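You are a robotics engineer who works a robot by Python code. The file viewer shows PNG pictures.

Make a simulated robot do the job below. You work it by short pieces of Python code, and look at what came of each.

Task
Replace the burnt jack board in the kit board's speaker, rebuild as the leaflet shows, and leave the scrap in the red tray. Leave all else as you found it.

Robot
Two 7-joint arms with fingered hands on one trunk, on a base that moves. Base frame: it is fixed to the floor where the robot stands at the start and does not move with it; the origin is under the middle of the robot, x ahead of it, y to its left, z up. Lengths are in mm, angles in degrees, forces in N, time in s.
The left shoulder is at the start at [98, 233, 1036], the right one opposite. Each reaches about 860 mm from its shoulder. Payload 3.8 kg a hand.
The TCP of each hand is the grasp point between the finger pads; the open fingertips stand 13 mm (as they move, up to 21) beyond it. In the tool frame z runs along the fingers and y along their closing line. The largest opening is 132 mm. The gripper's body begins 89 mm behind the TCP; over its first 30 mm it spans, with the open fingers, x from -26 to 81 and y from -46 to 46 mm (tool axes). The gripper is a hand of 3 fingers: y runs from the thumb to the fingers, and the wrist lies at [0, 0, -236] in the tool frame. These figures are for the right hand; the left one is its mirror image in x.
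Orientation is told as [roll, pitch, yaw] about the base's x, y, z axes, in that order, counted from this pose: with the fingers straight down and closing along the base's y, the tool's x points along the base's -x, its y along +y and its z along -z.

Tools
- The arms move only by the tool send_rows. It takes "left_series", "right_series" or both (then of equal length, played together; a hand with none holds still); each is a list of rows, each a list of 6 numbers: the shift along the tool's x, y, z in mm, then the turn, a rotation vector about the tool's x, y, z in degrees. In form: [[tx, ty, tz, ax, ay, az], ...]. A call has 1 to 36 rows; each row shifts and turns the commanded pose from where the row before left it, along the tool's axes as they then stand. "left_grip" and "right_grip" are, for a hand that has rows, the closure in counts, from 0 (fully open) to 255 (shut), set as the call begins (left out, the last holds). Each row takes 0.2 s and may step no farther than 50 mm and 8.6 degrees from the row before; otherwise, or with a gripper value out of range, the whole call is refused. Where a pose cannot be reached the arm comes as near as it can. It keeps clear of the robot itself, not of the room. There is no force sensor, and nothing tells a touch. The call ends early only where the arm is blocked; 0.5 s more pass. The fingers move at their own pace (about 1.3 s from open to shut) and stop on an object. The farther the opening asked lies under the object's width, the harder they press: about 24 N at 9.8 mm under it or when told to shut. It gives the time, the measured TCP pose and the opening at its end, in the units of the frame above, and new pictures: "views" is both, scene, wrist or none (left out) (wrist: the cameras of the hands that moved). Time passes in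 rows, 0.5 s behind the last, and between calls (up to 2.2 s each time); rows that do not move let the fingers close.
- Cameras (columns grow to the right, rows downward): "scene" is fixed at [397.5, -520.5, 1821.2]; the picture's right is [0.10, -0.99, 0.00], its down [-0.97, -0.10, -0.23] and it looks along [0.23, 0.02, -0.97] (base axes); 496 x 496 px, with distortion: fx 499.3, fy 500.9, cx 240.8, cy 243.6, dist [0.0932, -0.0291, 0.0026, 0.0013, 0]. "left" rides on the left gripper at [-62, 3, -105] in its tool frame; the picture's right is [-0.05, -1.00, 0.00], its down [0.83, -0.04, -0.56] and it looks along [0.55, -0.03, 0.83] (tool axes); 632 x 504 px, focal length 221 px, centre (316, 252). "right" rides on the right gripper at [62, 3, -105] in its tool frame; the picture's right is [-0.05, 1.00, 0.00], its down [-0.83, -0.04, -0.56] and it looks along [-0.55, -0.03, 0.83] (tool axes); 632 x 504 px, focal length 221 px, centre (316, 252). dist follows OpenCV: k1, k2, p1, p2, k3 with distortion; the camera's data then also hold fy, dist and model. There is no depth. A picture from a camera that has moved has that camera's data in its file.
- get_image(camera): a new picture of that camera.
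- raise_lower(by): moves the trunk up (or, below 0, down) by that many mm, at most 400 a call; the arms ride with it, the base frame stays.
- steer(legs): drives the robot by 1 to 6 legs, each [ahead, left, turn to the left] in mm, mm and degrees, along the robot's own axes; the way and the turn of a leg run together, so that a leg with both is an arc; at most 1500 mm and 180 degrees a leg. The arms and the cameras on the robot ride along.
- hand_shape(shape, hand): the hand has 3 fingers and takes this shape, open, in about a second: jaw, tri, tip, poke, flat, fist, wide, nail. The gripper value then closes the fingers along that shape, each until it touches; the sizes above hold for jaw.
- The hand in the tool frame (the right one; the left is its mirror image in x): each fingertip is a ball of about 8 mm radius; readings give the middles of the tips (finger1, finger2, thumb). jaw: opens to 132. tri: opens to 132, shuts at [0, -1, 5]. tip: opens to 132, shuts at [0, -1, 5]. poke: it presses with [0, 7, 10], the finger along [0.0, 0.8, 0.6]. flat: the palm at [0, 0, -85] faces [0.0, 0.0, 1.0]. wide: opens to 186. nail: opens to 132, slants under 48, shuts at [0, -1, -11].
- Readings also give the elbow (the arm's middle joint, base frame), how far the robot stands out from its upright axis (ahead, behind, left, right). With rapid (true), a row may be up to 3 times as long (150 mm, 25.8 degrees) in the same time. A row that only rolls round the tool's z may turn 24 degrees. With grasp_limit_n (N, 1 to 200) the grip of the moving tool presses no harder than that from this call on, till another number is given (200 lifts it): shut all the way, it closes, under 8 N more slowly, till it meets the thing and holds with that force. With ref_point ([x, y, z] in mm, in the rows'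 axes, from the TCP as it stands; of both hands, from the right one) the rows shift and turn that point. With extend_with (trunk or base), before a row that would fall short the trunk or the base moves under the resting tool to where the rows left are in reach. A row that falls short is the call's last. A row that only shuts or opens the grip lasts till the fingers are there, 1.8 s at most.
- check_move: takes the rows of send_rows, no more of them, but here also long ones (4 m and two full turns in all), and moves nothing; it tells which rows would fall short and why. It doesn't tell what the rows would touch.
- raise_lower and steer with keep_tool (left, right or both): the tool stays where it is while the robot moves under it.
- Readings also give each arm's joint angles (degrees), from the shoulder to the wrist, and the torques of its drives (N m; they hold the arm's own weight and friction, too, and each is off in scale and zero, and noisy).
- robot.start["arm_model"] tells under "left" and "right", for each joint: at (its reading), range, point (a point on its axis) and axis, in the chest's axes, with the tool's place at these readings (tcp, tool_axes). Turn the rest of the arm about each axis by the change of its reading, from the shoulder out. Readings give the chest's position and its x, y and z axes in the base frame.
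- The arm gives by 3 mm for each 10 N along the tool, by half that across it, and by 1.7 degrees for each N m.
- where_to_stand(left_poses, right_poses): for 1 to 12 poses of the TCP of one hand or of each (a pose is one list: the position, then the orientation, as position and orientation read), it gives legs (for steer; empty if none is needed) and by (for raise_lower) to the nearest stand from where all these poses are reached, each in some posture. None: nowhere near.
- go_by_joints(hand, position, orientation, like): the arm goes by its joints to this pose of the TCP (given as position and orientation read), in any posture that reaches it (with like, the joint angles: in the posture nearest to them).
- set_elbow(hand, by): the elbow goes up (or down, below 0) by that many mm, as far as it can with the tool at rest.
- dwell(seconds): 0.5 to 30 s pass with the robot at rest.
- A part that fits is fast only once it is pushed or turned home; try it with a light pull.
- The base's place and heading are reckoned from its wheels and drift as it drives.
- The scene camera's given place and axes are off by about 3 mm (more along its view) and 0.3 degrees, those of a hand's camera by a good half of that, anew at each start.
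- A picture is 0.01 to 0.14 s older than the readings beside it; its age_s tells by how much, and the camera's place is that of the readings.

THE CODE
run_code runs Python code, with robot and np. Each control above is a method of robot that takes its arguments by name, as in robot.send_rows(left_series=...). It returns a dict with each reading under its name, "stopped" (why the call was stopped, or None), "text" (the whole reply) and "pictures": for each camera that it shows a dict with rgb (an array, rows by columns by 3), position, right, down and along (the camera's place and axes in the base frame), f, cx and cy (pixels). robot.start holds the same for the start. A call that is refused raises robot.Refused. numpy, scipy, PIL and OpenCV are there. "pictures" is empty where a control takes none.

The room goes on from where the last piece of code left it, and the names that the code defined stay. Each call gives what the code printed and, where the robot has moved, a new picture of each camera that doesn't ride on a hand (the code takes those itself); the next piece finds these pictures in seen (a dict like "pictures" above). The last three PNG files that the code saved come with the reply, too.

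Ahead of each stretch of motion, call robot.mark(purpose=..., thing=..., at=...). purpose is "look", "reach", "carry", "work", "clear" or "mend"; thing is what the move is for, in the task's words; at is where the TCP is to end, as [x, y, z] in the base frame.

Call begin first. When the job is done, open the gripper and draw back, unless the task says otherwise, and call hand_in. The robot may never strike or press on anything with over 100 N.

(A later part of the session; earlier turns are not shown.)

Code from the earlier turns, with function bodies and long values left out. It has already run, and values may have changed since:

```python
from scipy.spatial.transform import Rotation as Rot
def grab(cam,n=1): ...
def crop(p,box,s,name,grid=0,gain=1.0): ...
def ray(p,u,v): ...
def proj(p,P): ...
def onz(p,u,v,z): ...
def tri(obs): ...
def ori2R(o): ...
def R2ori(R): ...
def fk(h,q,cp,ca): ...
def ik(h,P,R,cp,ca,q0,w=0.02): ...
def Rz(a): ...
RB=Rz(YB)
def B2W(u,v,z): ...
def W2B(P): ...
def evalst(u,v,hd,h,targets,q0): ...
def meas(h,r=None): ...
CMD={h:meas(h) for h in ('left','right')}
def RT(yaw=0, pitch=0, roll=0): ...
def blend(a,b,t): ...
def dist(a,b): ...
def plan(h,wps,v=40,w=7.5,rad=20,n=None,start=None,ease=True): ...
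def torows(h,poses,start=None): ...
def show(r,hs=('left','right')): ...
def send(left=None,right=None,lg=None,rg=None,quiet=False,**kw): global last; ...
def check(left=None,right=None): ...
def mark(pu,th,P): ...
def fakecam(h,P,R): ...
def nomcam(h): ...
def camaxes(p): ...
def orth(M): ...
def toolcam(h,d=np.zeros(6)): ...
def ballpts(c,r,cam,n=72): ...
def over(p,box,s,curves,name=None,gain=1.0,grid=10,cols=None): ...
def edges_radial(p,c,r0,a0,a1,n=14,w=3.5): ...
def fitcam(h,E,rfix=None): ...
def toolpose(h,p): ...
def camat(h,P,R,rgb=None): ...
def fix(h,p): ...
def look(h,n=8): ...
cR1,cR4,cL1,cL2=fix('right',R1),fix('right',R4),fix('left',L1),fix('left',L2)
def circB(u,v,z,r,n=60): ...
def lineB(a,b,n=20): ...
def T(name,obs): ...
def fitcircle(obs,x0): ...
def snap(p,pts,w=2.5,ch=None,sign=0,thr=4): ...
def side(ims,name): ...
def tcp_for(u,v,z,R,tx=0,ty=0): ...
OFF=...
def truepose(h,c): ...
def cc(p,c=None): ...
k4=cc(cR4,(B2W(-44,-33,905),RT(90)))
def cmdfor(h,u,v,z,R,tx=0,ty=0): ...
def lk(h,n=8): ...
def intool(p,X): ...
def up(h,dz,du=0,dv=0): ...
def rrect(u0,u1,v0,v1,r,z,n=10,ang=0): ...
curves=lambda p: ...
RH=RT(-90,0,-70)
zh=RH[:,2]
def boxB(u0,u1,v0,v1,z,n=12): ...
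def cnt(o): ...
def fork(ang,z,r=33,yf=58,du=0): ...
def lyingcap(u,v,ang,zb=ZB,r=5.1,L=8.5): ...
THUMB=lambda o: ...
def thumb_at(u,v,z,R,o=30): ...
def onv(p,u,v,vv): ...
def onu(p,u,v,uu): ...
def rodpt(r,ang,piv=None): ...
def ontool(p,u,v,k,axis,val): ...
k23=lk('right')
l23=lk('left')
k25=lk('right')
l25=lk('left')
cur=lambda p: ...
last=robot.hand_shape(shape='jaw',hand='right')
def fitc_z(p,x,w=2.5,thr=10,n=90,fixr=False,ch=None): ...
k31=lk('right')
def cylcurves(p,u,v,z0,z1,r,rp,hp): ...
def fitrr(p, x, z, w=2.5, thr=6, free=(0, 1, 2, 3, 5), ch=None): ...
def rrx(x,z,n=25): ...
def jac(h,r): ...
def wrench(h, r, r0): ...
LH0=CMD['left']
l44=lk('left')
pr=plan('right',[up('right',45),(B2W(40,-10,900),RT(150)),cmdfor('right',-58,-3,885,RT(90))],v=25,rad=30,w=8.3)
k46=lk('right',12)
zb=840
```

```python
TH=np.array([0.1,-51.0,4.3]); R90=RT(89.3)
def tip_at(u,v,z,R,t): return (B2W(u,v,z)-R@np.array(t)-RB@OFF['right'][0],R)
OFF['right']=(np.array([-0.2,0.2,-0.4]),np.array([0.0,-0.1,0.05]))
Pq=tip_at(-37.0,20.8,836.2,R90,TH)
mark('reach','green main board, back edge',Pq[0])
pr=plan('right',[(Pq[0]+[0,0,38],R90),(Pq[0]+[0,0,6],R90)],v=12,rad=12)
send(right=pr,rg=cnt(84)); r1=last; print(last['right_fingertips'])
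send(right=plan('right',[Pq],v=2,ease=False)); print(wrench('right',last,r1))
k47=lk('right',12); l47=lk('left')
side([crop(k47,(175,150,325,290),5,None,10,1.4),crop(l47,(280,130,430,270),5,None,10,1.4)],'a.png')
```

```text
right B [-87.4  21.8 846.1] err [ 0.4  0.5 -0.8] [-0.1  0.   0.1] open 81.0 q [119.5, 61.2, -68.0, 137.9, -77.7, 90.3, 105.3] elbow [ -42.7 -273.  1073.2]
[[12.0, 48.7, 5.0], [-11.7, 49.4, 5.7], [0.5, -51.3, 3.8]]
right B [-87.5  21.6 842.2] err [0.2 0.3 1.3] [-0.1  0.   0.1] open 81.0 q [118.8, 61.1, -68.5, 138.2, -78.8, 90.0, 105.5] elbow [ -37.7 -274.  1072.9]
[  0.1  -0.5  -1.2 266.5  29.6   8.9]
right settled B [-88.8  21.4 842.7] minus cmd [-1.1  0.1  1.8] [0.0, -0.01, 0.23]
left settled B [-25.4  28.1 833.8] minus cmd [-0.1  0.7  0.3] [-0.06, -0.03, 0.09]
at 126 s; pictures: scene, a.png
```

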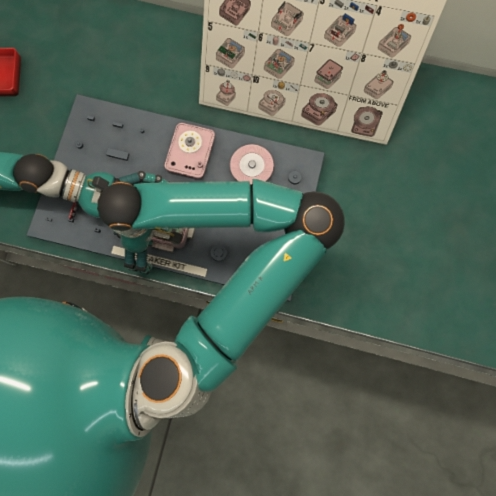

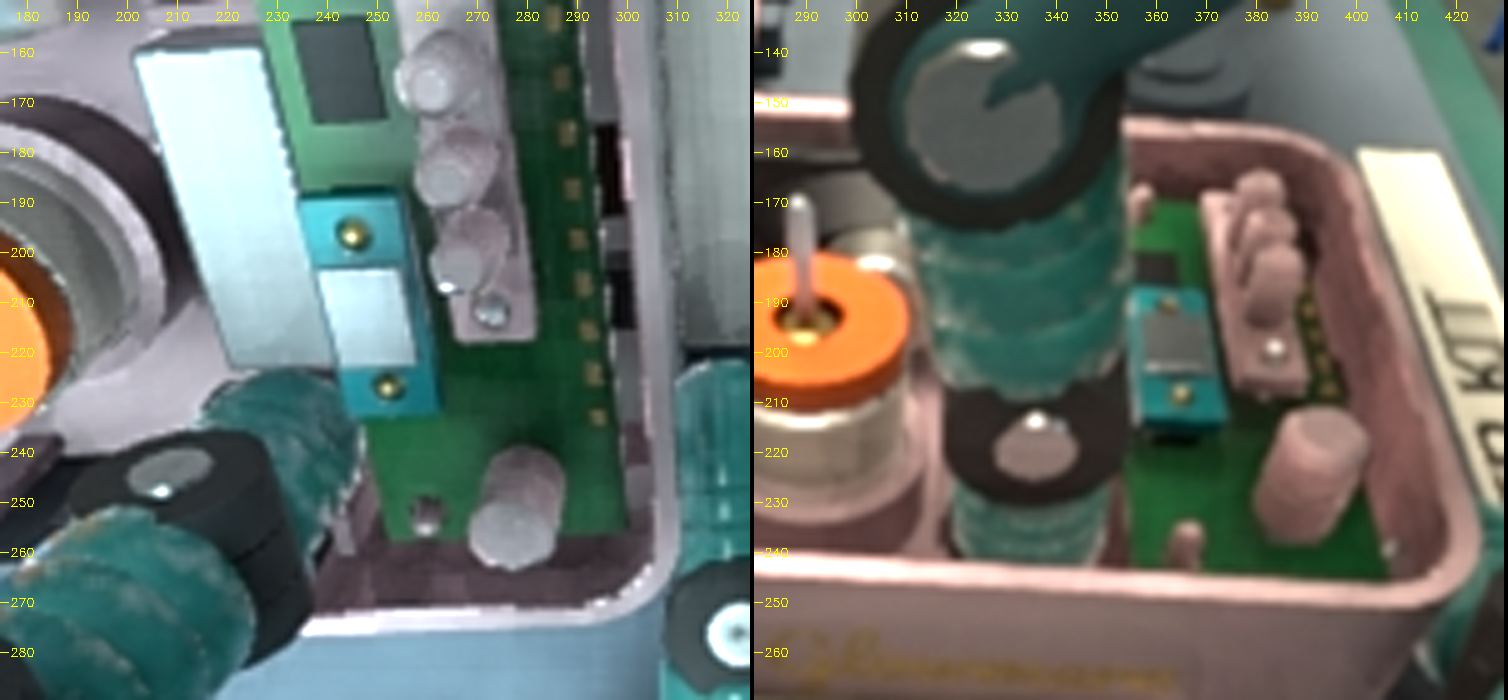

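```python
mark('work','green main board, eased off its dowels',up('right',0,-5)[0])
LPRE=(LH0[0]+zh*3.5+[0,0,-3.0],RH)
send(right=plan('right',[up('right',-1.8,0,-1.0)],n=2,ease=False),left=plan('left',[LPRE],n=2,ease=False)); print(wrench('right',last,r1))
send(right=plan('right',[up('right',0,-5.5)],n=3,ease=False)); print(wrench('right',last,r1),last['right_fingertips'])
k48=lk('right',8); l48=lk('left')
side([crop(k48,(175,150,325,290),4,None,10,1.4),crop(l48,(280,130,430,270),4,None,10,1.4)],'a.png')
```

```text
left B [-26.4  27.4 835.5] err [-1.1  1.9  4.9] [-0.4 -0.1  0.1] open 103.9 q [79.2, 56.4, -56.9, 125.9, -94.3, 26.7, -108.1] elbow [-94.8 540.8 894.2]
right B [-88.5  20.7 839.2] err [-0.7  0.3  0.1] [-0.1  0.   0.1] open 82.4 q [118.4, 61.3, -68.6, 138.4, -79.2, 89.8, 105.3] elbow [ -40.1 -278.  1069.9]
[  0.1  -2.2  -0.5 409.8  45.1  27.8]
right B [-93.8  20.3 838.4] err [-0.5 -0.  -0.7] [-0.1 -0.1  0.2] open 83.1 q [118.6, 61.1, -68.5, 139.4, -79.0, 89.8, 106.6] elbow [ -37.6 -272.9 1070.2]
[ -1.8   0.4  -2.5 -42.6  -5.5  -6. ] [[12.0, 48.7, 5.0], [-11.7, 49.4, 5.7], [-0.1, -52.0, 4.2]]
right settled B [-95.1  20.2 839.1] minus cmd [-1.8 -0.2 -0. ] [-0.02, -0.06, 0.33]
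left settled B [-25.2  27.7 834.4] minus cmd [0.1 2.1 3.8] [-0.32, -0.08, 0.26]
at 127 s; pictures: scene, a.png
```

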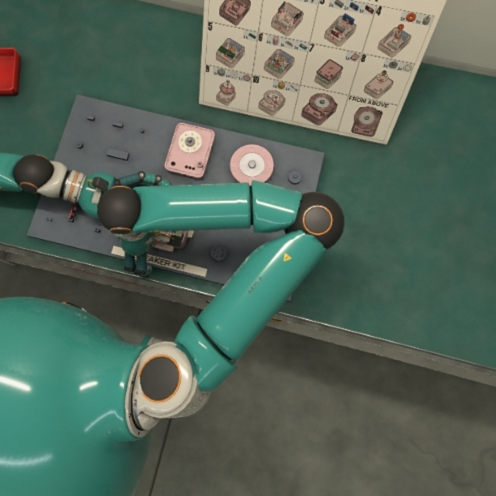

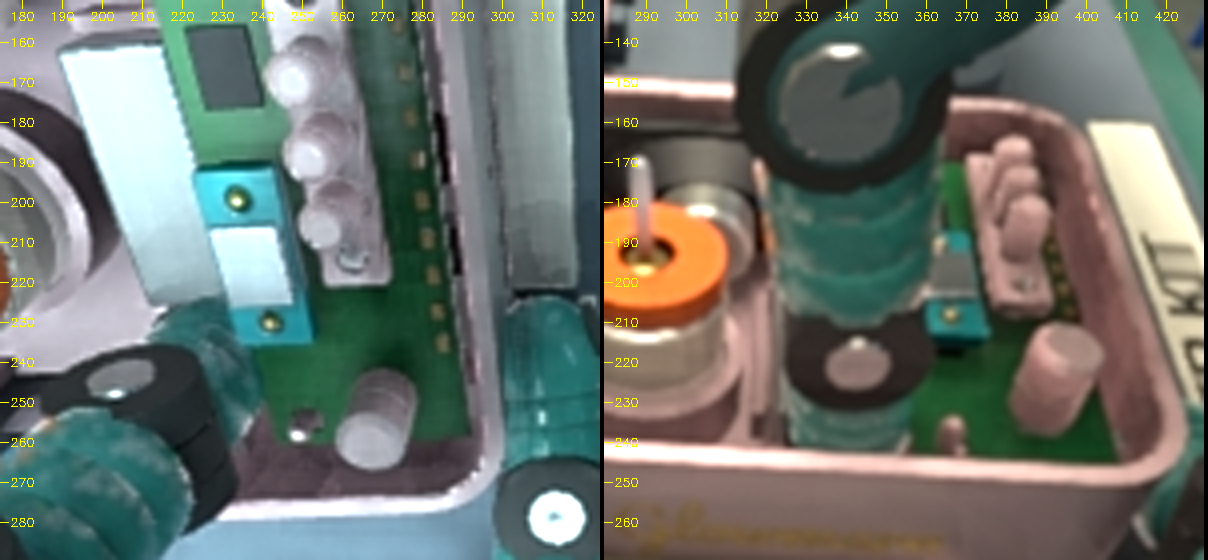

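```python
send(right=plan('right',[up('right',0.3,-2.5),up('right',4,-3)],v=1.3,rad=0,ease=False)); print(wrench('right',last,r1),last['right_fingertips'])
k49=lk('right',8); l49=lk('left')
side([crop(k49,(175,150,325,290),4,None,10,1.4),crop(l48,(345,150,425,255),5.4,None,10,1.4),crop(l49,(345,150,425,255),5.4,None,10,1.4)],'a.png')
```

```text
right B [-94.   21.6 842.5] err [ 2.3  1.3 -0.6] [-0.2  0.1  0.1] open 83.0 q [119.6, 61.3, -69.2, 139.5, -78.3, 89.2, 106.7] elbow [ -39.1 -273.8 1076.8]
[ -3.7  -1.    0.2 243.  334.9  41.2] [[12.0, 48.7, 5.0], [-11.7, 49.4, 5.7], [-0.1, -53.3, 4.6]]
right settled B [-94.4  20.7 842.4] minus cmd [ 1.9  0.3 -0.7] [-0.07, 0.07, 0.26]
left settled B [-25.1  27.5 834.3] minus cmd [0.2 2.  3.7] [-0.32, -0.08, 0.33]
at 129 s; pictures: scene, a.png
```

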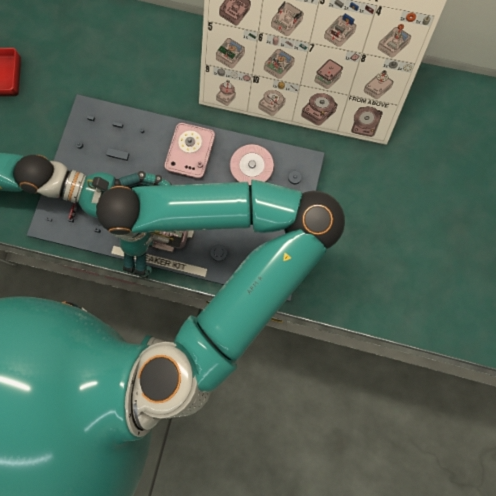

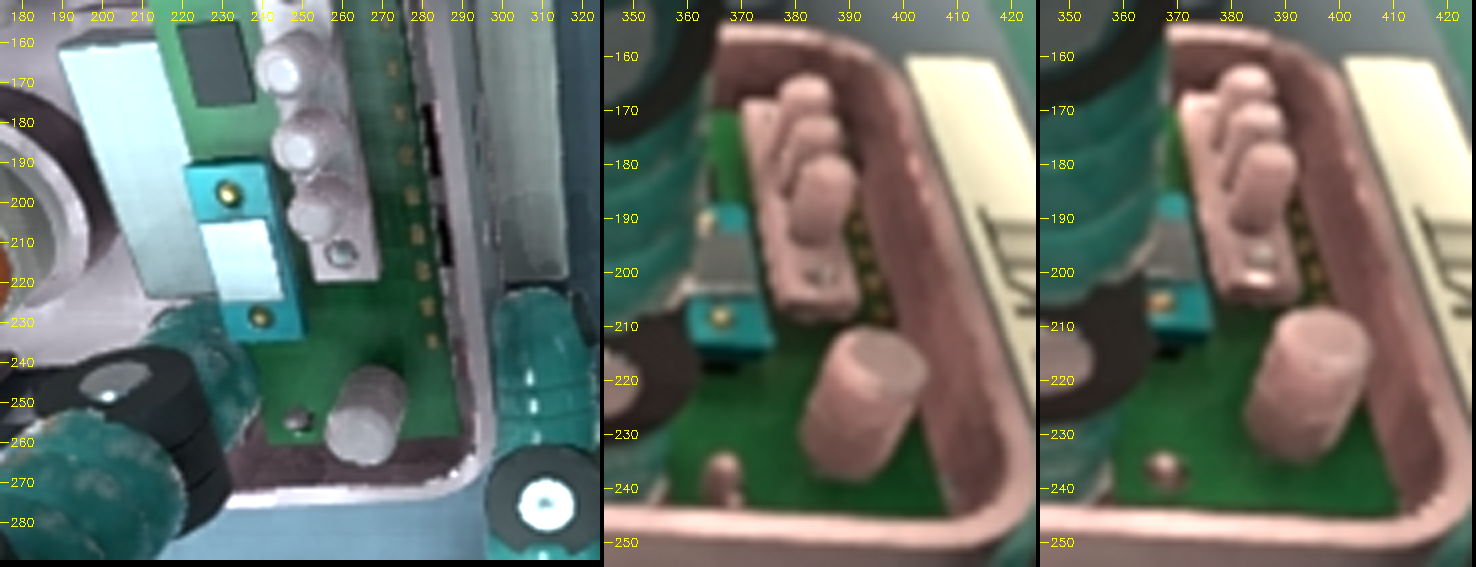

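```python
mark('clear','green main board',up('right',45,9)[0])
pr=plan('right',[up('right',-1.5,4),up('right',-1.5,9),up('right',50,12,-8)],v=8,rad=3)
send(right=pr,left=plan('left',[(LH0[0]+zh*1.5+[0,0,-0.7],RH)],n=4),quiet=True)
l50=lk('left')
last=robot.hand_shape(shape='nail',hand='right')
Ps=cmdfor('right',-65.2,-13.2,872,R90)
mark('reach','button strip on the green board',Ps[0])
send(right=plan('right',[(Ps[0]+[0,0,14],R90),Ps],v=9,rad=12),rg=cnt(14)); print(last['right_fingertips'])
k51=lk('right'); l51=lk('left')
side([crop(k51,(265,150,375,290),5,None,10,1.3),crop(l44,(345,150,425,255),5.4,None,10,1.4),crop(l50,(345,150,425,255),5.4,None,10,1.4)],'a.png')
```

```text
left settled B [-25.7  28.1 835.2] minus cmd [-0.4  0.7  1.6] [-0.19, -0.1, 0.08]
right B [-64.6 -13.  871.1] err [ 0.4  0.4 -1.3] [-0.1  0.   0.2] open 23.5 q [118.9, 69.5, -64.6, 135.8, -73.7, 92.6, 95.6] elbow [ -66.7 -312.4 1088.5]
[[12.0, 16.4, -10.8], [-12.4, 17.7, -11.2], [0.0, -27.5, -12.5]]
right settled B [-65.3 -12.  872.1] minus cmd [-0.3  1.4 -0.3] [0.09, -0.01, 0.36]
left settled B [-25.7  28.2 835.2] minus cmd [-0.4  0.7  1.6] [-0.18, -0.11, 0.07]
at 134 s; pictures: scene, a.png
```

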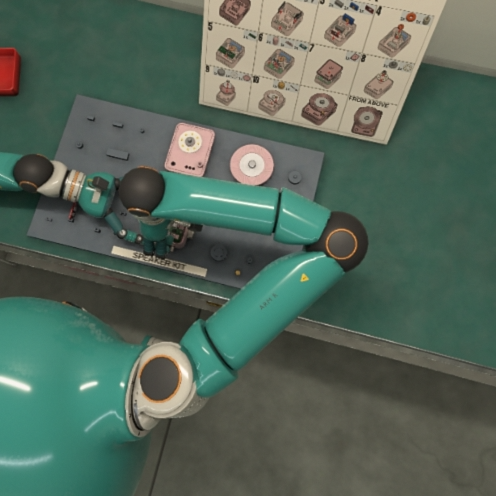

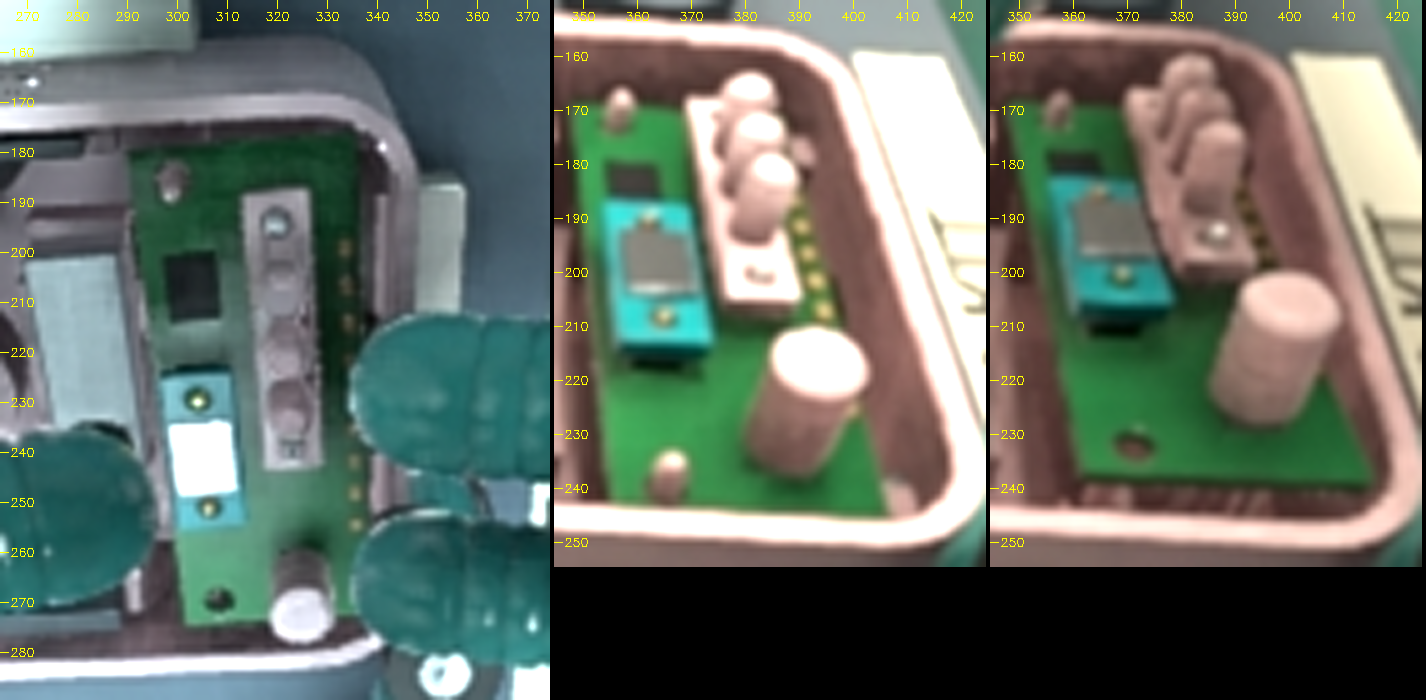

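```python
new={};old={}
for n,a,b in [('teal RB',(297,224.5),(355.3,182)),('teal LF',(313.3,254.7),(378.3,205.3)),('strip RB',(313,188.5),(369.3,166)),('strip LB',(317.3,243.7),(379.3,198.7)),('strip LF',(328.7,243),(393.7,199)),('knob',(324.7,272.7),(399.7,205.5)),('board BR',(290.3,180),(348,168.7)),('board BL',(301.7,274.7),(361,237))]:
    new[n]=T(n,[(k51,*a),(l50,*b)])
old={'teal RB':(-48.8,-10.3,845.9),'teal LF':(-58.1,12.8,846.3),'strip RB':(-61.3,-32.1,845.6),'strip LB':(-60.9,5.1,845.6),'strip LF':(-69.0,5.3,845.7),'knob':(-64.8,23.4,854.5),'board BR':(-48.1,-37.8,839.7),'board BL':(-46.5,33.4,839.8)}
def rigid(A,Bm):
    A=np.array(A,float);Bm=np.array(Bm,float); ca_,cb=A.mean(0),Bm.mean(0); R=Rot.align_vectors(Bm-cb,A-ca_)[0].as_matrix(); return R,cb-R@ca_
Rg_,tg_=rigid([old[n] for n in old],[new[n] for n in old]); print(np.degrees(Rot.from_matrix(Rg_).as_rotvec()),[np.linalg.norm(Rg_@old[n]+tg_-new[n]).round(1) for n in old])
print('mid button',Rg_@np.array([-65.1,-13.1,854])+tg_)
crop(k51,(300,180,345,250),12,'a.png',5,1.6)
```

```text
teal RB [-50.2 -11.  848.6] [0.3, 0.3]
teal LF [-59.8  12.  851.2] [0.0, 0.0]
strip RB [-62.3 -33.3 845.8] [0.3, 0.3]
strip LB [-62.6   4.1 849.2] [0.5, 0.5]
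strip LF [-70.6   4.  849.4] [0.3, 0.3]
knob [-66.8  21.4 859.9] [0.4, 0.4]
board BR [-48.6 -37.6 840.2] [0.0, 0.0]
board BL [-49.3  32.2 848. ] [0.2, 0.2]
[ 5.9 -2.6  1.1] [np.float64(0.4), np.float64(0.4), np.float64(0.3), np.float64(0.4), np.float64(0.1), np.float64(0.6), np.float64(0.4), np.float64(1.2)]
mid button [-66.8 -15.1 855.9]
at 134 s; pictures: a.png
```

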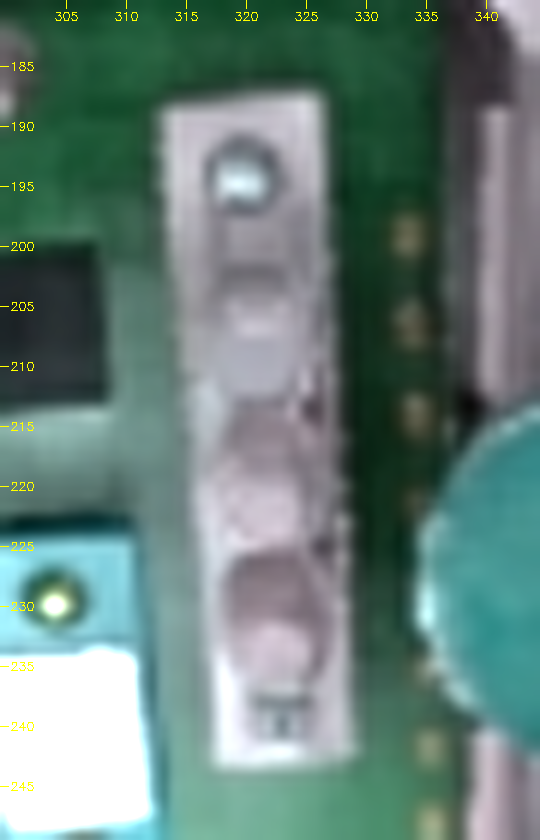

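```python
def xf(pose,R,t):
    P=W2B(pose[0]+RB@OFF['right'][0]); return (B2W(*(R@P+t))-RB@OFF['right'][0],RB@R@RB.T@pose[1])
G0=cmdfor('right',-65.1,-13.1,849.3,R90,0,-0.5)
G1=xf(G0,Rg_,tg_)
mark('reach','button strip on the green board',G1[0])
pr=plan('right',[(G1[0]+[0,0,8],G1[1])],v=6,w=3); pr+=plan('right',[G1],v=3,start=pr[-1],ease=False)
send(right=pr); r1=last
send(right=[G1],rg=255,grasp_limit_n=10); print(last['right_fingertips'],wrench('right',last,r1))
k52=lk('right'); l52=lk('left')
side([crop(k52,(265,160,375,300),5,None,10,1.3),crop(l52,(320,120,440,260),5,None,10,1.4)],'a.png')
```

```text
right B [-67.9 -14.5 850.8] err [-1.1  0.3 -0.8] [-0.3 -0.1 -0.1] open 14.6 q [113.6, 74.3, -63.3, 141.0, -79.5, 85.6, 94.2] elbow [ -84.5 -339.2 1071.7]
right B [-67.9 -14.4 850.8] err [-1.1  0.4 -0.8] [-0.2 -0.1 -0.1] open 0.0 q [113.6, 74.3, -63.3, 141.0, -79.5, 85.6, 94.2] elbow [ -84.5 -339.2 1071.7]
[[11.7, 6.6, -10.9], [-11.7, 8.1, -11.1], [0.2, -8.6, -12.6]] [   0.2    0.3    0.3 -126.7   47.    12.9]
right settled B [-68.8 -15.  851.3] minus cmd [-1.9 -0.2 -0.2] [-0.2, 0.0, -0.14]
left settled B [-25.6  28.2 835.1] minus cmd [-0.3  0.7  1.5] [-0.18, -0.11, 0.06]
at 137 s; pictures: scene, a.png
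```

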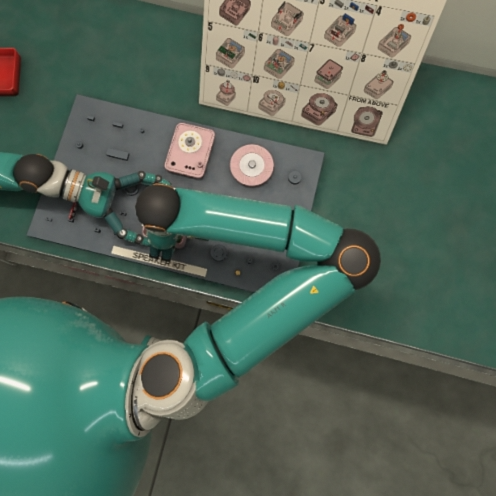

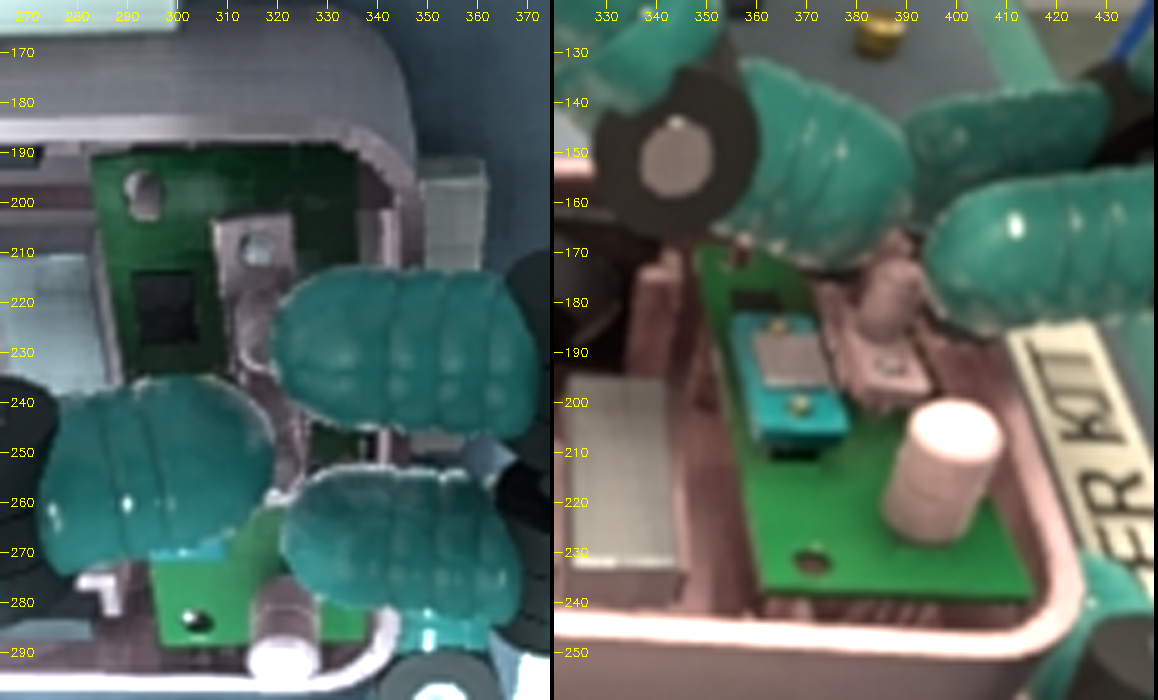

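```python
mark('work','green main board',G0[0]+[0,0,8])
send(right=plan('right',[(G0[0]+[0,0,8.5],R90)],v=1.3,w=1.2,ease=False)); print(last['right_fingertips'],wrench('right',last,r1))
k53=lk('right'); l53=lk('left')
side([crop(k53,(265,160,375,300),5,None,10,1.3),crop(l53,(320,120,440,260),5,None,10,1.4)],'a.png')
```

```text
right B [-65.1 -13.3 857.3] err [ 0.3  0.  -0.9] [-0.2  0.   0.2] open 0.0 q [117.7, 69.2, -66.3, 136.5, -76.0, 91.4, 96.2] elbow [ -64.7 -309.  1081.1]
[[11.7, 6.6, -10.9], [-12.3, 6.5, -11.1], [0.2, -8.6, -12.6]] [  -1.2   -0.9    4.7  -37.4 -164.6  -35.2]
right settled B [-65.3 -12.3 858.4] minus cmd [0.1 1.  0.2] [-0.1, -0.11, 0.1]
left settled B [-25.7  28.1 835.1] minus cmd [-0.4  0.7  1.6] [-0.21, -0.11, 0.03]
at 139 s; pictures: scene, a.png
```

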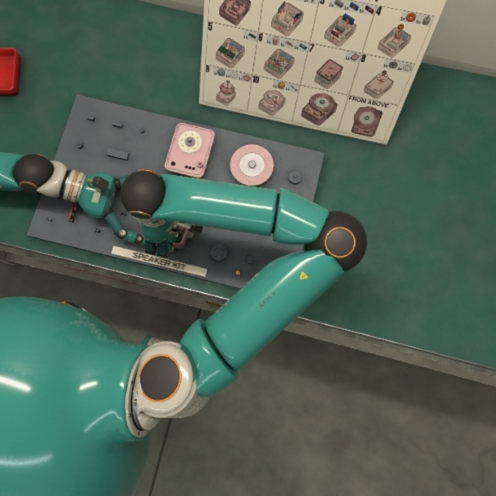

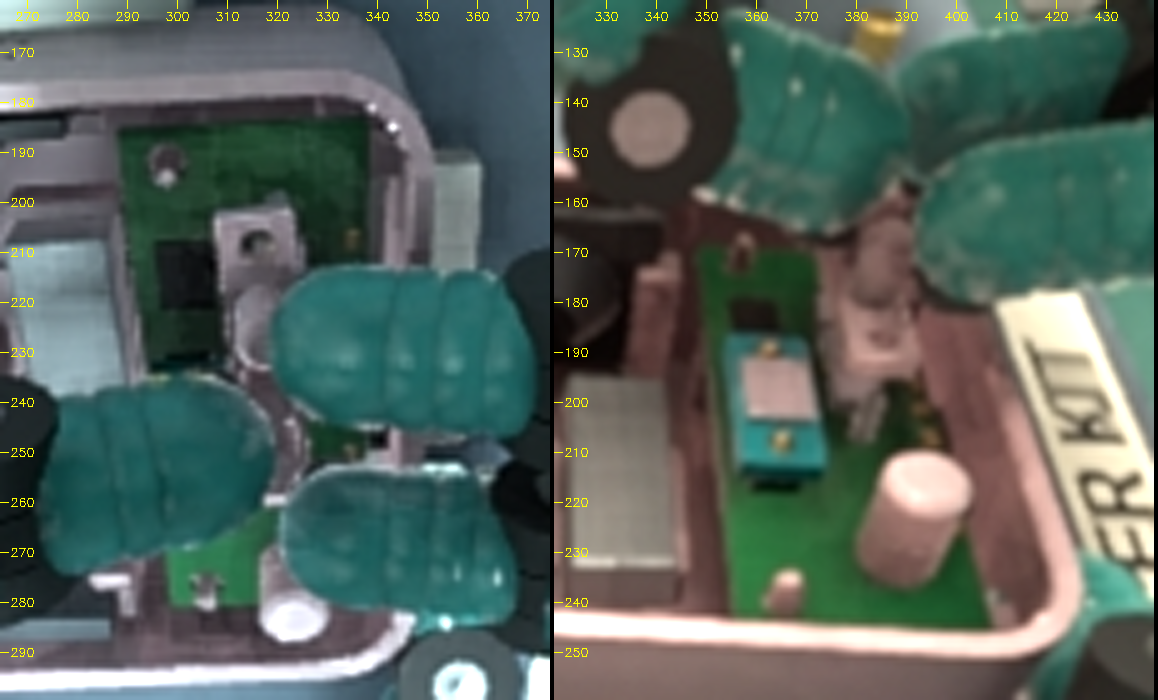

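```python
for uv in [(490,176),(492,182.5),(515.5,164),(508,158)]: print(W2B(onz(cL2,*uv,820)))
mark('carry','button strip',B2W(151,165,826))
pr=plan('right',[up('right',40),(B2W(60,20,905),R90),(B2W(151,180,862),R90)],v=30,rad=35); check(right=pr)
send(right=pr)
k54=lk('right'); l54=lk('left')
crop(k54,(200,110,440,330),4.5,'a.png',10,1.3); crop(l54,(340,150,430,260),9,'b.png',10,1.3)
```

```text
[138.2 162.1 820. ]
[145.4 155.  820. ]
[150.8 175.7 820. ]
[139.9 180.9 820. ]
13 every row is in reach
right fingertips at the last pose, as now bent (base frame): [[854.0, -196.0, 873.0], [858.0, -172.0, 873.0], [872.0, -186.0, 874.0]]
right B [150.7 179.1 861.6] err [-0.3 -0.9 -0.4] [-0.2  0.   0.2] open 0.0 q [126.8, 25.5, -73.2, 61.6, -85.8, 95.8, 65.4] elbow [  -4.6  -74.2 1067.1]
right settled B [149.5 180.4 862. ] minus cmd [-1.5  0.4  0. ] [-0.27, 0.03, 0.15]
left settled B [-25.7  28.1 835.1] minus cmd [-0.4  0.7  1.5] [-0.19, -0.12, 0.03]
at 142 s; pictures: scene, a.png, b.png
```

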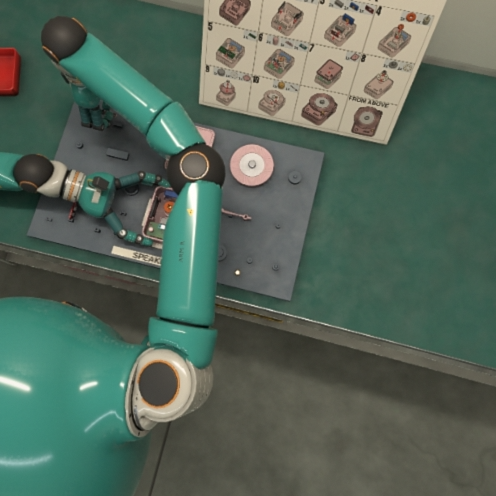

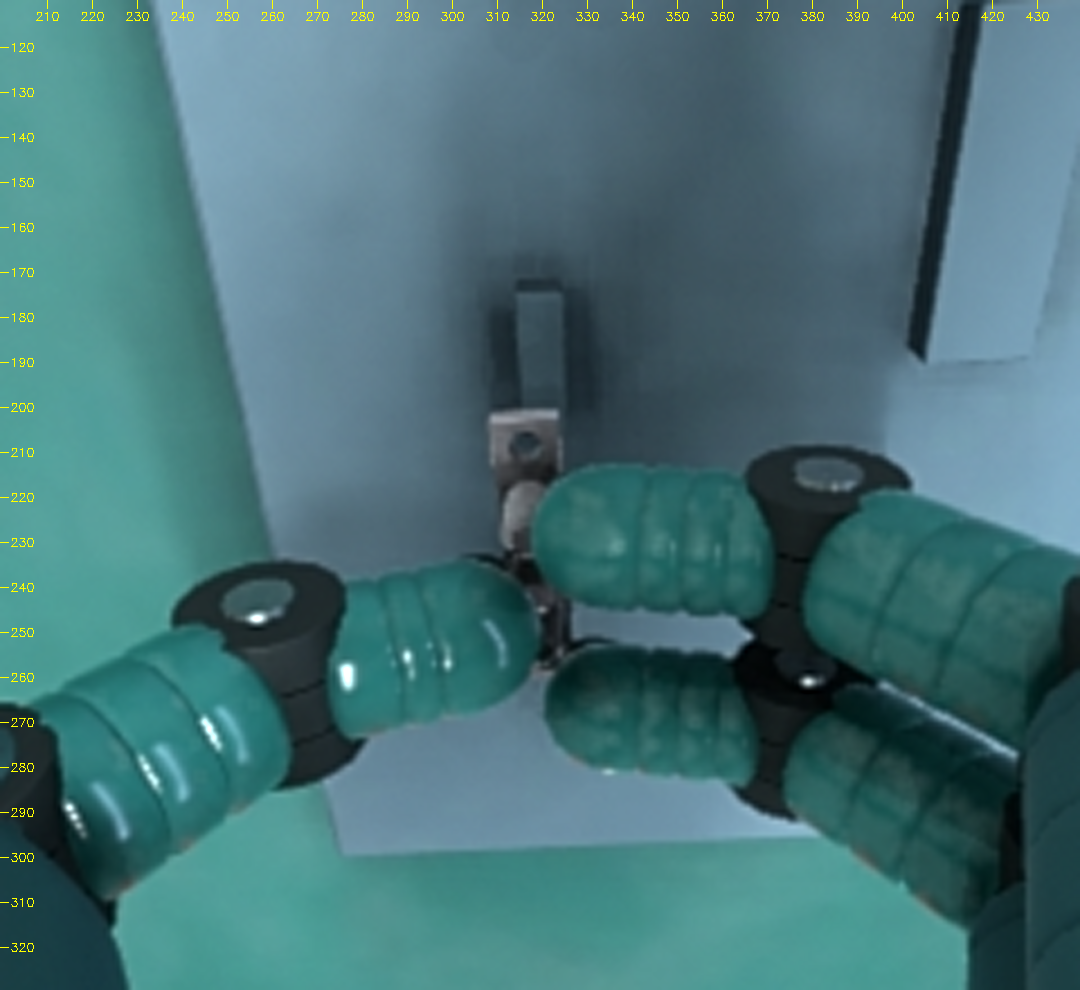

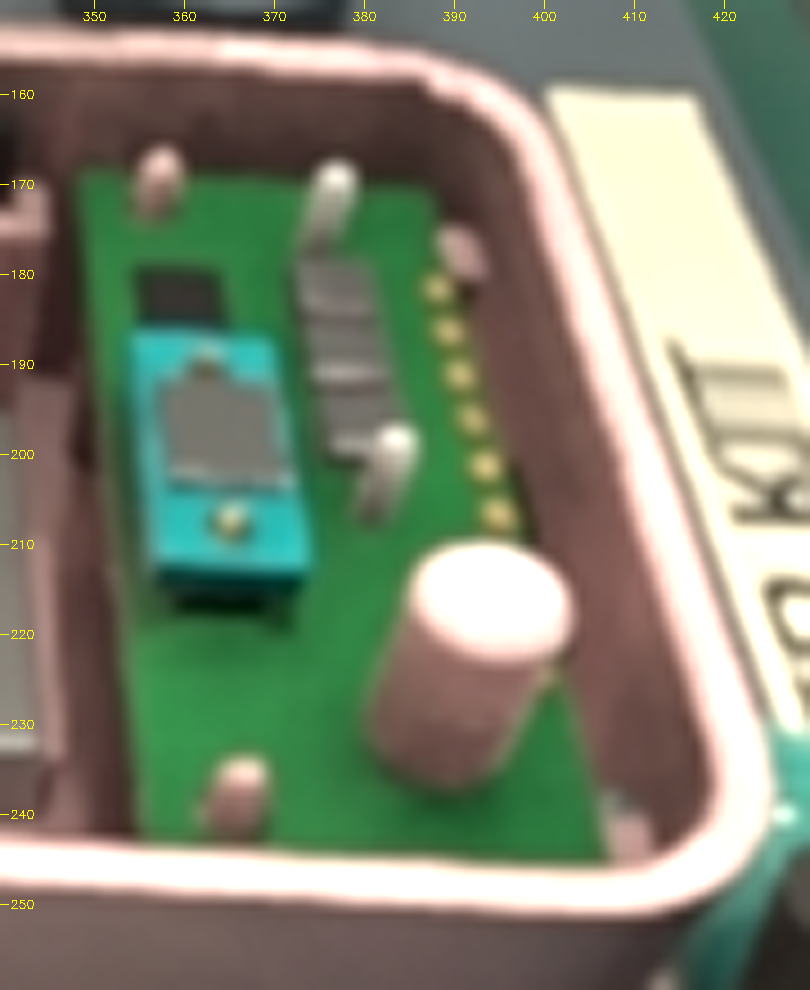

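```python
a=W2B(onz(k54,319.3,171.8,812.7)); b=onv(k54,319.4,174.3,a[1]); c=W2B(onz(k54,320.2,199,b[2])); print(a,b,c)
sT=ontool(k54,316,201.3,k54,2,3.7); print('strip near end in tool',sT)
print('green holder',[W2B(onz(k54,*uv,820.7)) for uv in [(405.5,190),(428,188.7),(417,111)]])
B_strip=cmdfor('right',(b[0]+c[0])/2,a[1]+12,827.0,R90,0,sT[1])
mark('carry','button strip',B_strip[0])
pr=plan('right',[(B_strip[0]+[0,0,14],R90),(B_strip[0]+[0,0,3],R90)],v=9,rad=8); send(right=pr,quiet=True); r1=last
send(right=plan('right',[B_strip],v=1.5,ease=False)); print(wrench('right',last,r1))
k55=lk('right')
crop(k55,(285,170,355,290),6,'a.png',10,1.5)
```

```text
[149.1 156.1 812.7] [149.1 156.1 819.2] [149.4 173.  819.2]
strip near end in tool [20.3 -1.   3.7]
green holder [array([ 91.1, 169.7, 820.7]), array([ 76.1, 169.7, 820.7]), array([ 92.1, 124.2, 820.7])]
right B [148.2 168.7 827.4] err [-0.2  0.8  0. ] [-0.2 -0.1  0.2] open 0.0 q [123.3, 27.5, -74.3, 66.0, -87.5, 92.9, 66.7] elbow [   1.   -88.  1046.8]
[   2.1    2.4   -0.8 -450.5  357.7   14.9]
right settled B [148.2 170.  828. ] minus cmd [-0.2  2.   0.6] [-0.05, -0.1, 0.15]
at 144 s; pictures: scene, a.png
```

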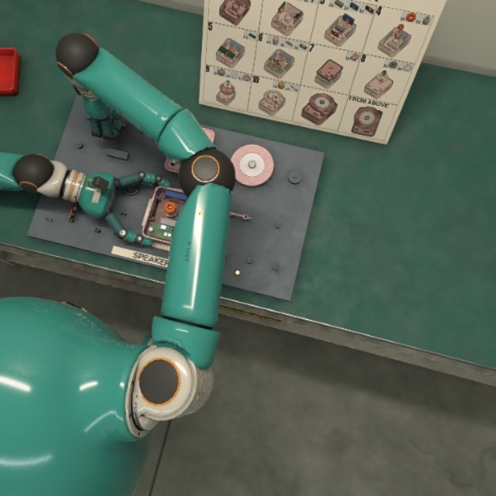

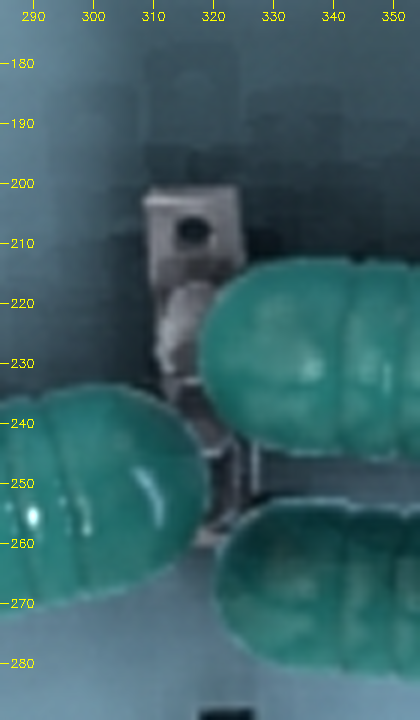

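```python
send(right=[up('right',-0.7)],quiet=True); B_strip=CMD['right']
mark('clear','button strip',up('right',35)[0])
send(right=[CMD['right']],rg=cnt(16),quiet=True)
k56=lk('right')
send(right=plan('right',[up('right',15),up('right',55,-35,-40)],v=20,rad=12),quiet=True)
k57=lk('right')
side([crop(k56,(285,170,355,290),5,None,10,1.5),crop(k57,(220,200,330,340),4.3,None,10,1.5)],'a.png')
print('nail shape, open 11: thumb knuckle',ontool(l23,304,135.5,k23,0,-10.5),'finger knuckle',ontool(l23,443,170,k23,0,-22.3))
print('nail shape, shut: thumb knuckle',ontool(l25,315,110,k25,0,-10.5),'finger knuckle',ontool(l25,441,143.5,k25,0,-22.3))
print('from right cam shut: thumb k1',ontool(k54,257,242,k54,0,10.5),'finger k1',ontool(k54,383.5,215,k54,0,22.3))
print('jaw open 33: thumb k1',ontool(k4,248.3,240.5,k4,0,10.5),'k2',ontool(k4,178,281,k4,0,12),'finger k1',ontool(k4,406,209,k4,0,22.3),'k2',ontool(k4,468,244,k4,0,23.5))
print('jaw open 82: thumb k1',ontool(l47,336,219.5,k47,0,-10.5),'k2',ontool(l47,326,153,k47,0,-12))
print('jaw open 82 (platter): thumb k1',ontool(k31,206,243,k31,0,10.5),'finger k1',ontool(k31,447,210,k31,0,22.3))
```

```text
right settled B [148.  168.9 827.2] minus cmd [-0.4  1.   0.5] [-0.14, -0.06, 0.07]
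right settled B [113.3 127.6 882.9] minus cmd [-0.2 -0.3  1.2] [-0.15, -0.16, 0.05]
nail shape, open 11: thumb knuckle [-10.5 -32.5 -17.8] finger knuckle [-22.3  32.5 -17.5]
nail shape, shut: thumb knuckle [-10.5 -27.5 -16.2] finger knuckle [-22.3  26.3 -14.9]
from right cam shut: thumb k1 [ 10.5 -29.1 -19. ] finger k1 [ 22.3  27.6 -21.3]
jaw open 33: thumb k1 [ 10.5 -33.7 -17.3] k2 [ 12.  -51.4 -46.9] finger k1 [ 22.3  38.7 -16.2] k2 [ 23.5  47.1 -48.1]
jaw open 82: thumb k1 [-10.5 -52.5 -17.9] k2 [-12.  -59.9 -50.1]
jaw open 82 (platter): thumb k1 [ 10.5 -53.7 -17.9] finger k1 [ 22.3  55.  -19.2]
at 148 s; pictures: scene, a.png
```

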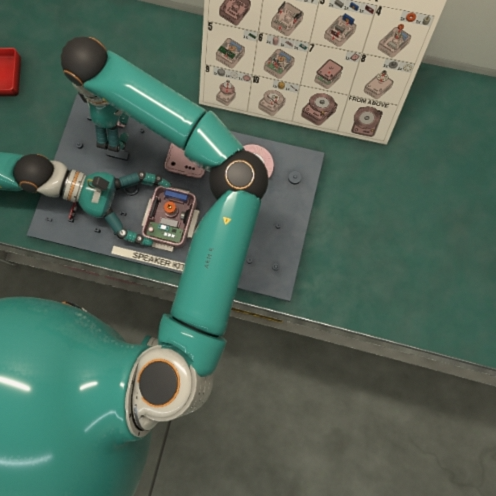

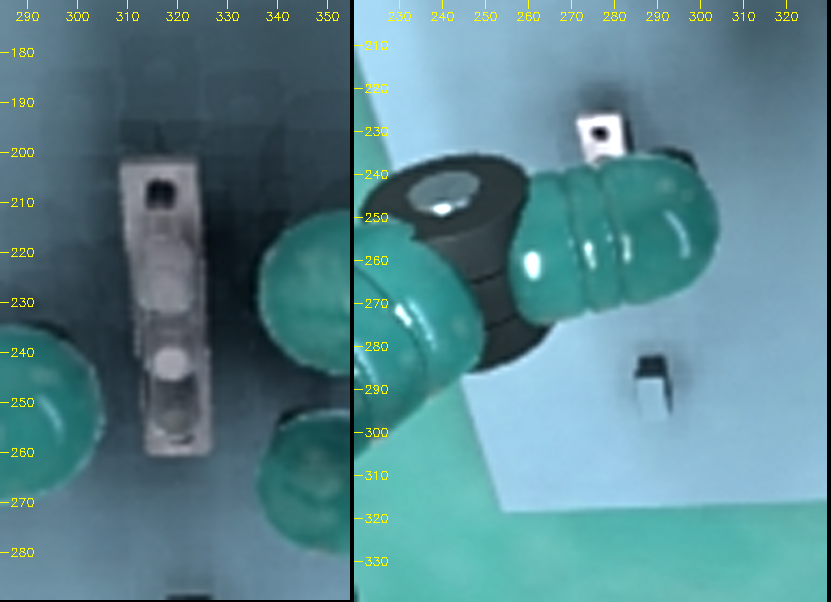

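```python
Rt=RT(89.3,-3,0)
NF=np.array([0,9.0,-1.6])   # underside of the finger nails, tool frame
def teal_pose(u,v,zn,R=Rt):
    P=B2W(u,v,zn)-R@np.array([0,-0.4,-1.6]); P=P-np.array([0,0,(R@np.array([0,9.4,0]))[2]]); return (P-RB@OFF['right'][0],R)
A_green=teal_pose(-53.4,-1.5,843.2)
mark('reach','green main board, by its teal module',A_green[0])
pr=plan('right',[(B2W(40,30,905),R90),(A_green[0]+[0,0,50],Rt),(A_green[0]+[0,0,18],Rt)],v=28,rad=30)
send(right=pr,rg=cnt(10))
k58=lk('right'); l58=lk('left')
for n,a,b in [('teal RB',None,(353.3,186.5))]: pass
cur=[proj(k58,boxB(-58.2,-48.5,-10.3,12.7,846)),proj(k58,circB(-64.8,23.4,854.5,4.5,20)),proj(k58,circB(-53.7,-34,845,1.3,10))]
over(k58,(275,160,375,295),7,cur,'a.png',1.3)
```

```text
right B [-54.6  -1.7 860. ] err [-0.9  0.   0.5] [-0.2  0.   0. ] open 10.1 q [118.1, 66.4, -66.6, 131.0, -74.0, 92.4, 93.8] elbow [ -54.3 -297.6 1074.7]
right settled B [-53.7   0.4 858.7] minus cmd [ 0.   2.1 -0.9] [-0.07, -0.14, 0.05]
left settled B [-25.9  28.1 835. ] minus cmd [-0.6  0.7  1.4] [-0.2, -0.1, 0.01]
at 150 s; pictures: scene, a.png
```

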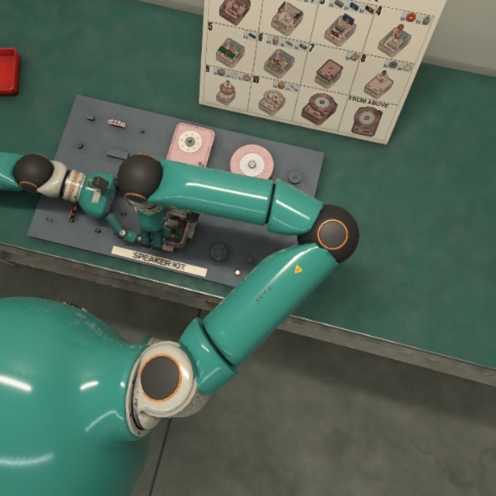

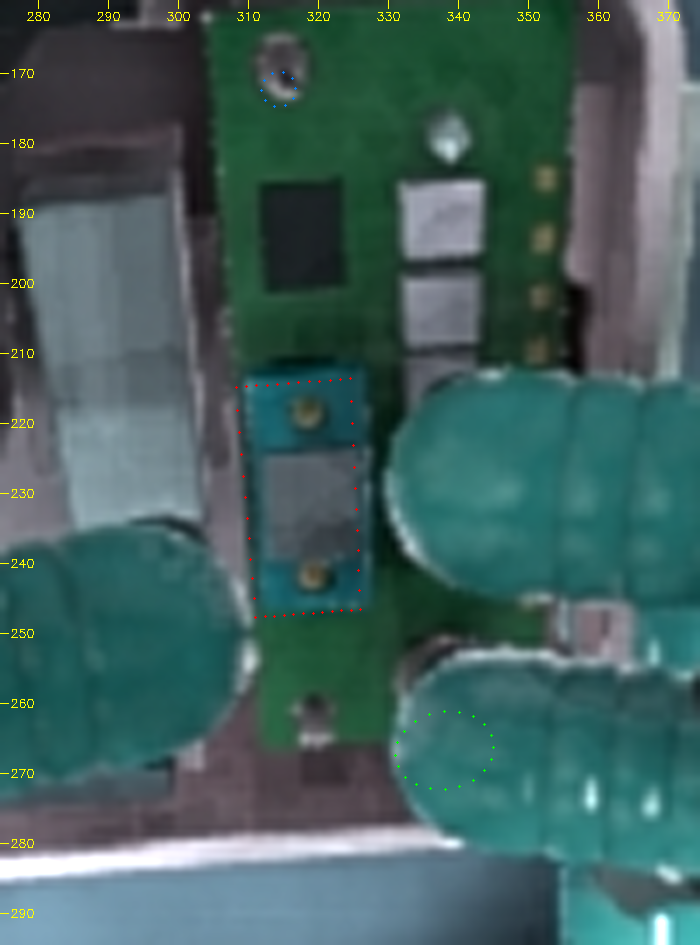

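```python
A_green=teal_pose(-54.3,-1.9,843.2)
pr=plan('right',[(A_green[0]+[0,0,4],Rt)],v=5); send(right=pr,quiet=True); r1=last
send(right=plan('right',[A_green],v=1.5,ease=False)); print(wrench('right',last,r1))
send(right=[A_green],rg=255,grasp_limit_n=14); print(last['right_fingertips'],wrench('right',last,r1))
k59=lk('right'); l59=lk('left')
side([crop(k59,(265,160,375,300),5,None,10,1.3),crop(l59,(300,130,440,260),5.4,None,10,1.4)],'a.png')
```

```text
right B [-54.2  -1.7 842.6] err [0.4 0.4 1.1] [ 0.  -0.4  0. ] open 10.6 q [116.3, 66.2, -67.5, 132.2, -76.8, 91.2, 94.3] elbow [ -52.2 -300.  1066.6]
[  1.8  -0.6  -2.3 442.1  88.2   8.9]
right B [-52.3  -2.5 843.2] err [ 2.3 -0.4  1.7] [-0.1 -0.4  0. ] open 0.0 q [116.1, 66.2, -67.6, 131.7, -76.8, 91.2, 94.0] elbow [ -54.6 -299.7 1067.9]
[[11.9, 2.7, -14.6], [-11.7, 8.7, -10.2], [0.5, -8.8, -11.9]] [ -2.9  -1.2   1.5 197.8 271.8  32.5]
right settled B [-53.7  -0.7 842.3] minus cmd [0.8 1.4 0.8] [-0.03, -0.26, 0.02]
left settled B [-26.   28.1 835. ] minus cmd [-0.7  0.7  1.4] [-0.19, -0.09, -0.06]
at 154 s; pictures: scene, a.png
```

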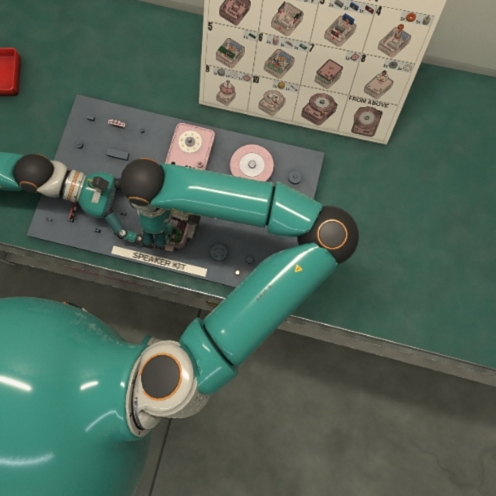

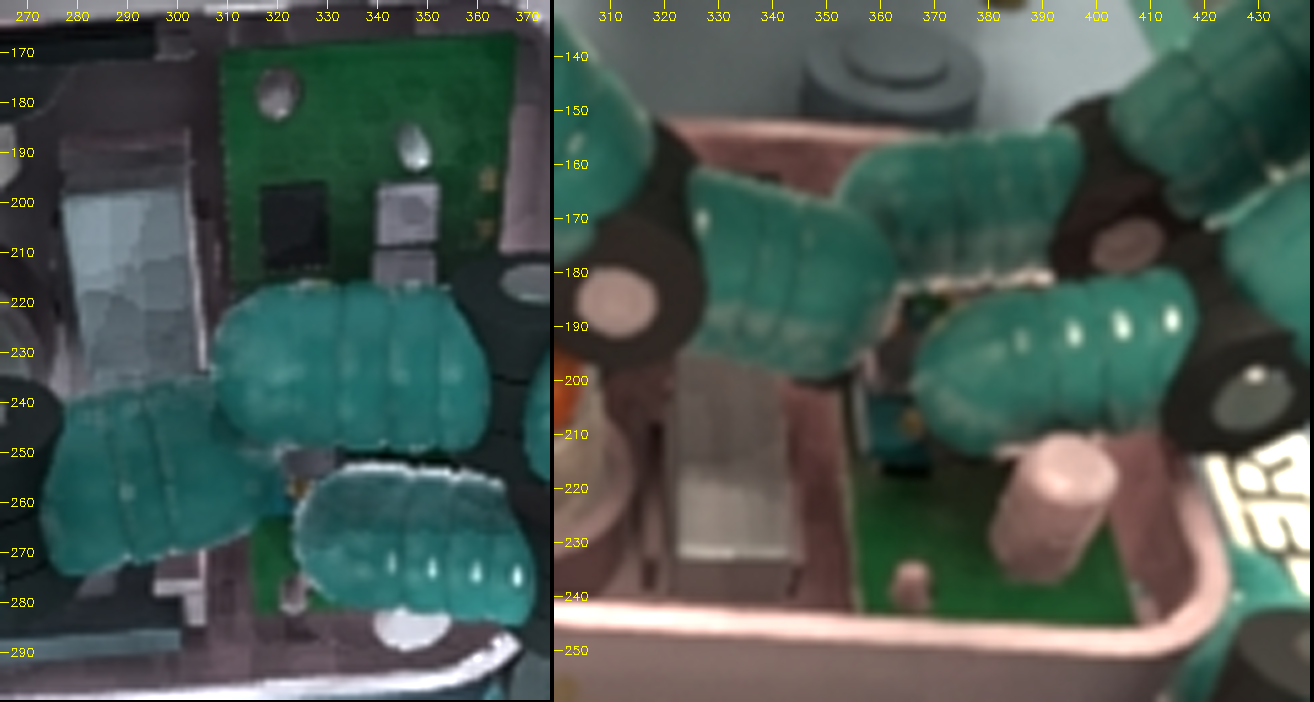

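```python
print('dowelR',W2B(onz(k59,320,177.7,842.5)),'chip',W2B(onz(k59,316.7,196.7,840.8)),'knob',W2B(onz(k59,347,283.5,854.5)))
print('k58: dowelR',W2B(onz(k58,314.7,169,842.5)),'chip',W2B(onz(k58,311.7,185.7,840.8)),'teal',W2B(onz(k58,309.5,213,846)),W2B(onz(k58,327.7,246.3,846)))
print('k46: dowelR',W2B(onz(k46,309.3,162.7,842.5)),'chip',W2B(onz(k46,306.7,178,840.8)),'teal',W2B(onz(k46,304.7,201.3,846)),W2B(onz(k46,319.3,230.5,846)))
mark('mend','green main board, by its teal module',A_green[0])
send(right=[CMD['right']],rg=cnt(9),quiet=True)
A_green=teal_pose(-54.2,-0.6,842.7)
send(right=[A_green]*2); 
k60=lk('right'); l60=lk('left')
side([crop(k60,(265,160,375,300),5,None,10,1.3),crop(l60,(300,130,440,260),5.4,None,10,1.4)],'a.png')
```

```text
dowelR [-56.6 -35.5 842.5] chip [-54.6 -25.9 840.8] knob [-68.4  21.5 854.5]
k58: dowelR [-54.1 -35.1 842.5] chip [-51.8 -25.7 840.8] teal [-49.3 -11.4 846. ] [-59.3  12.6 846. ]
k46: dowelR [-53.3 -34.7 842.5] chip [-50.9 -24.7 840.8] teal [-48.6 -10.4 846. ] [-57.7  12.9 846. ]
right B [-55.3  -2.1 842.6] err [-0.8 -1.3  1.6] [-0.1 -0.4  0. ] open 8.8 q [116.2, 66.0, -67.6, 132.2, -76.8, 91.2, 94.5] elbow [ -53.1 -299.6 1063. ]
right settled B [-55.6  -0.5 843.3] minus cmd [-1.1  0.3  2.3] [-0.1, -0.37, 0.03]
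left settled B [-25.6  28.2 835. ] minus cmd [-0.3  0.8  1.5] [-0.16, -0.1, 0.07]
at 155 s; pictures: scene, a.png
```

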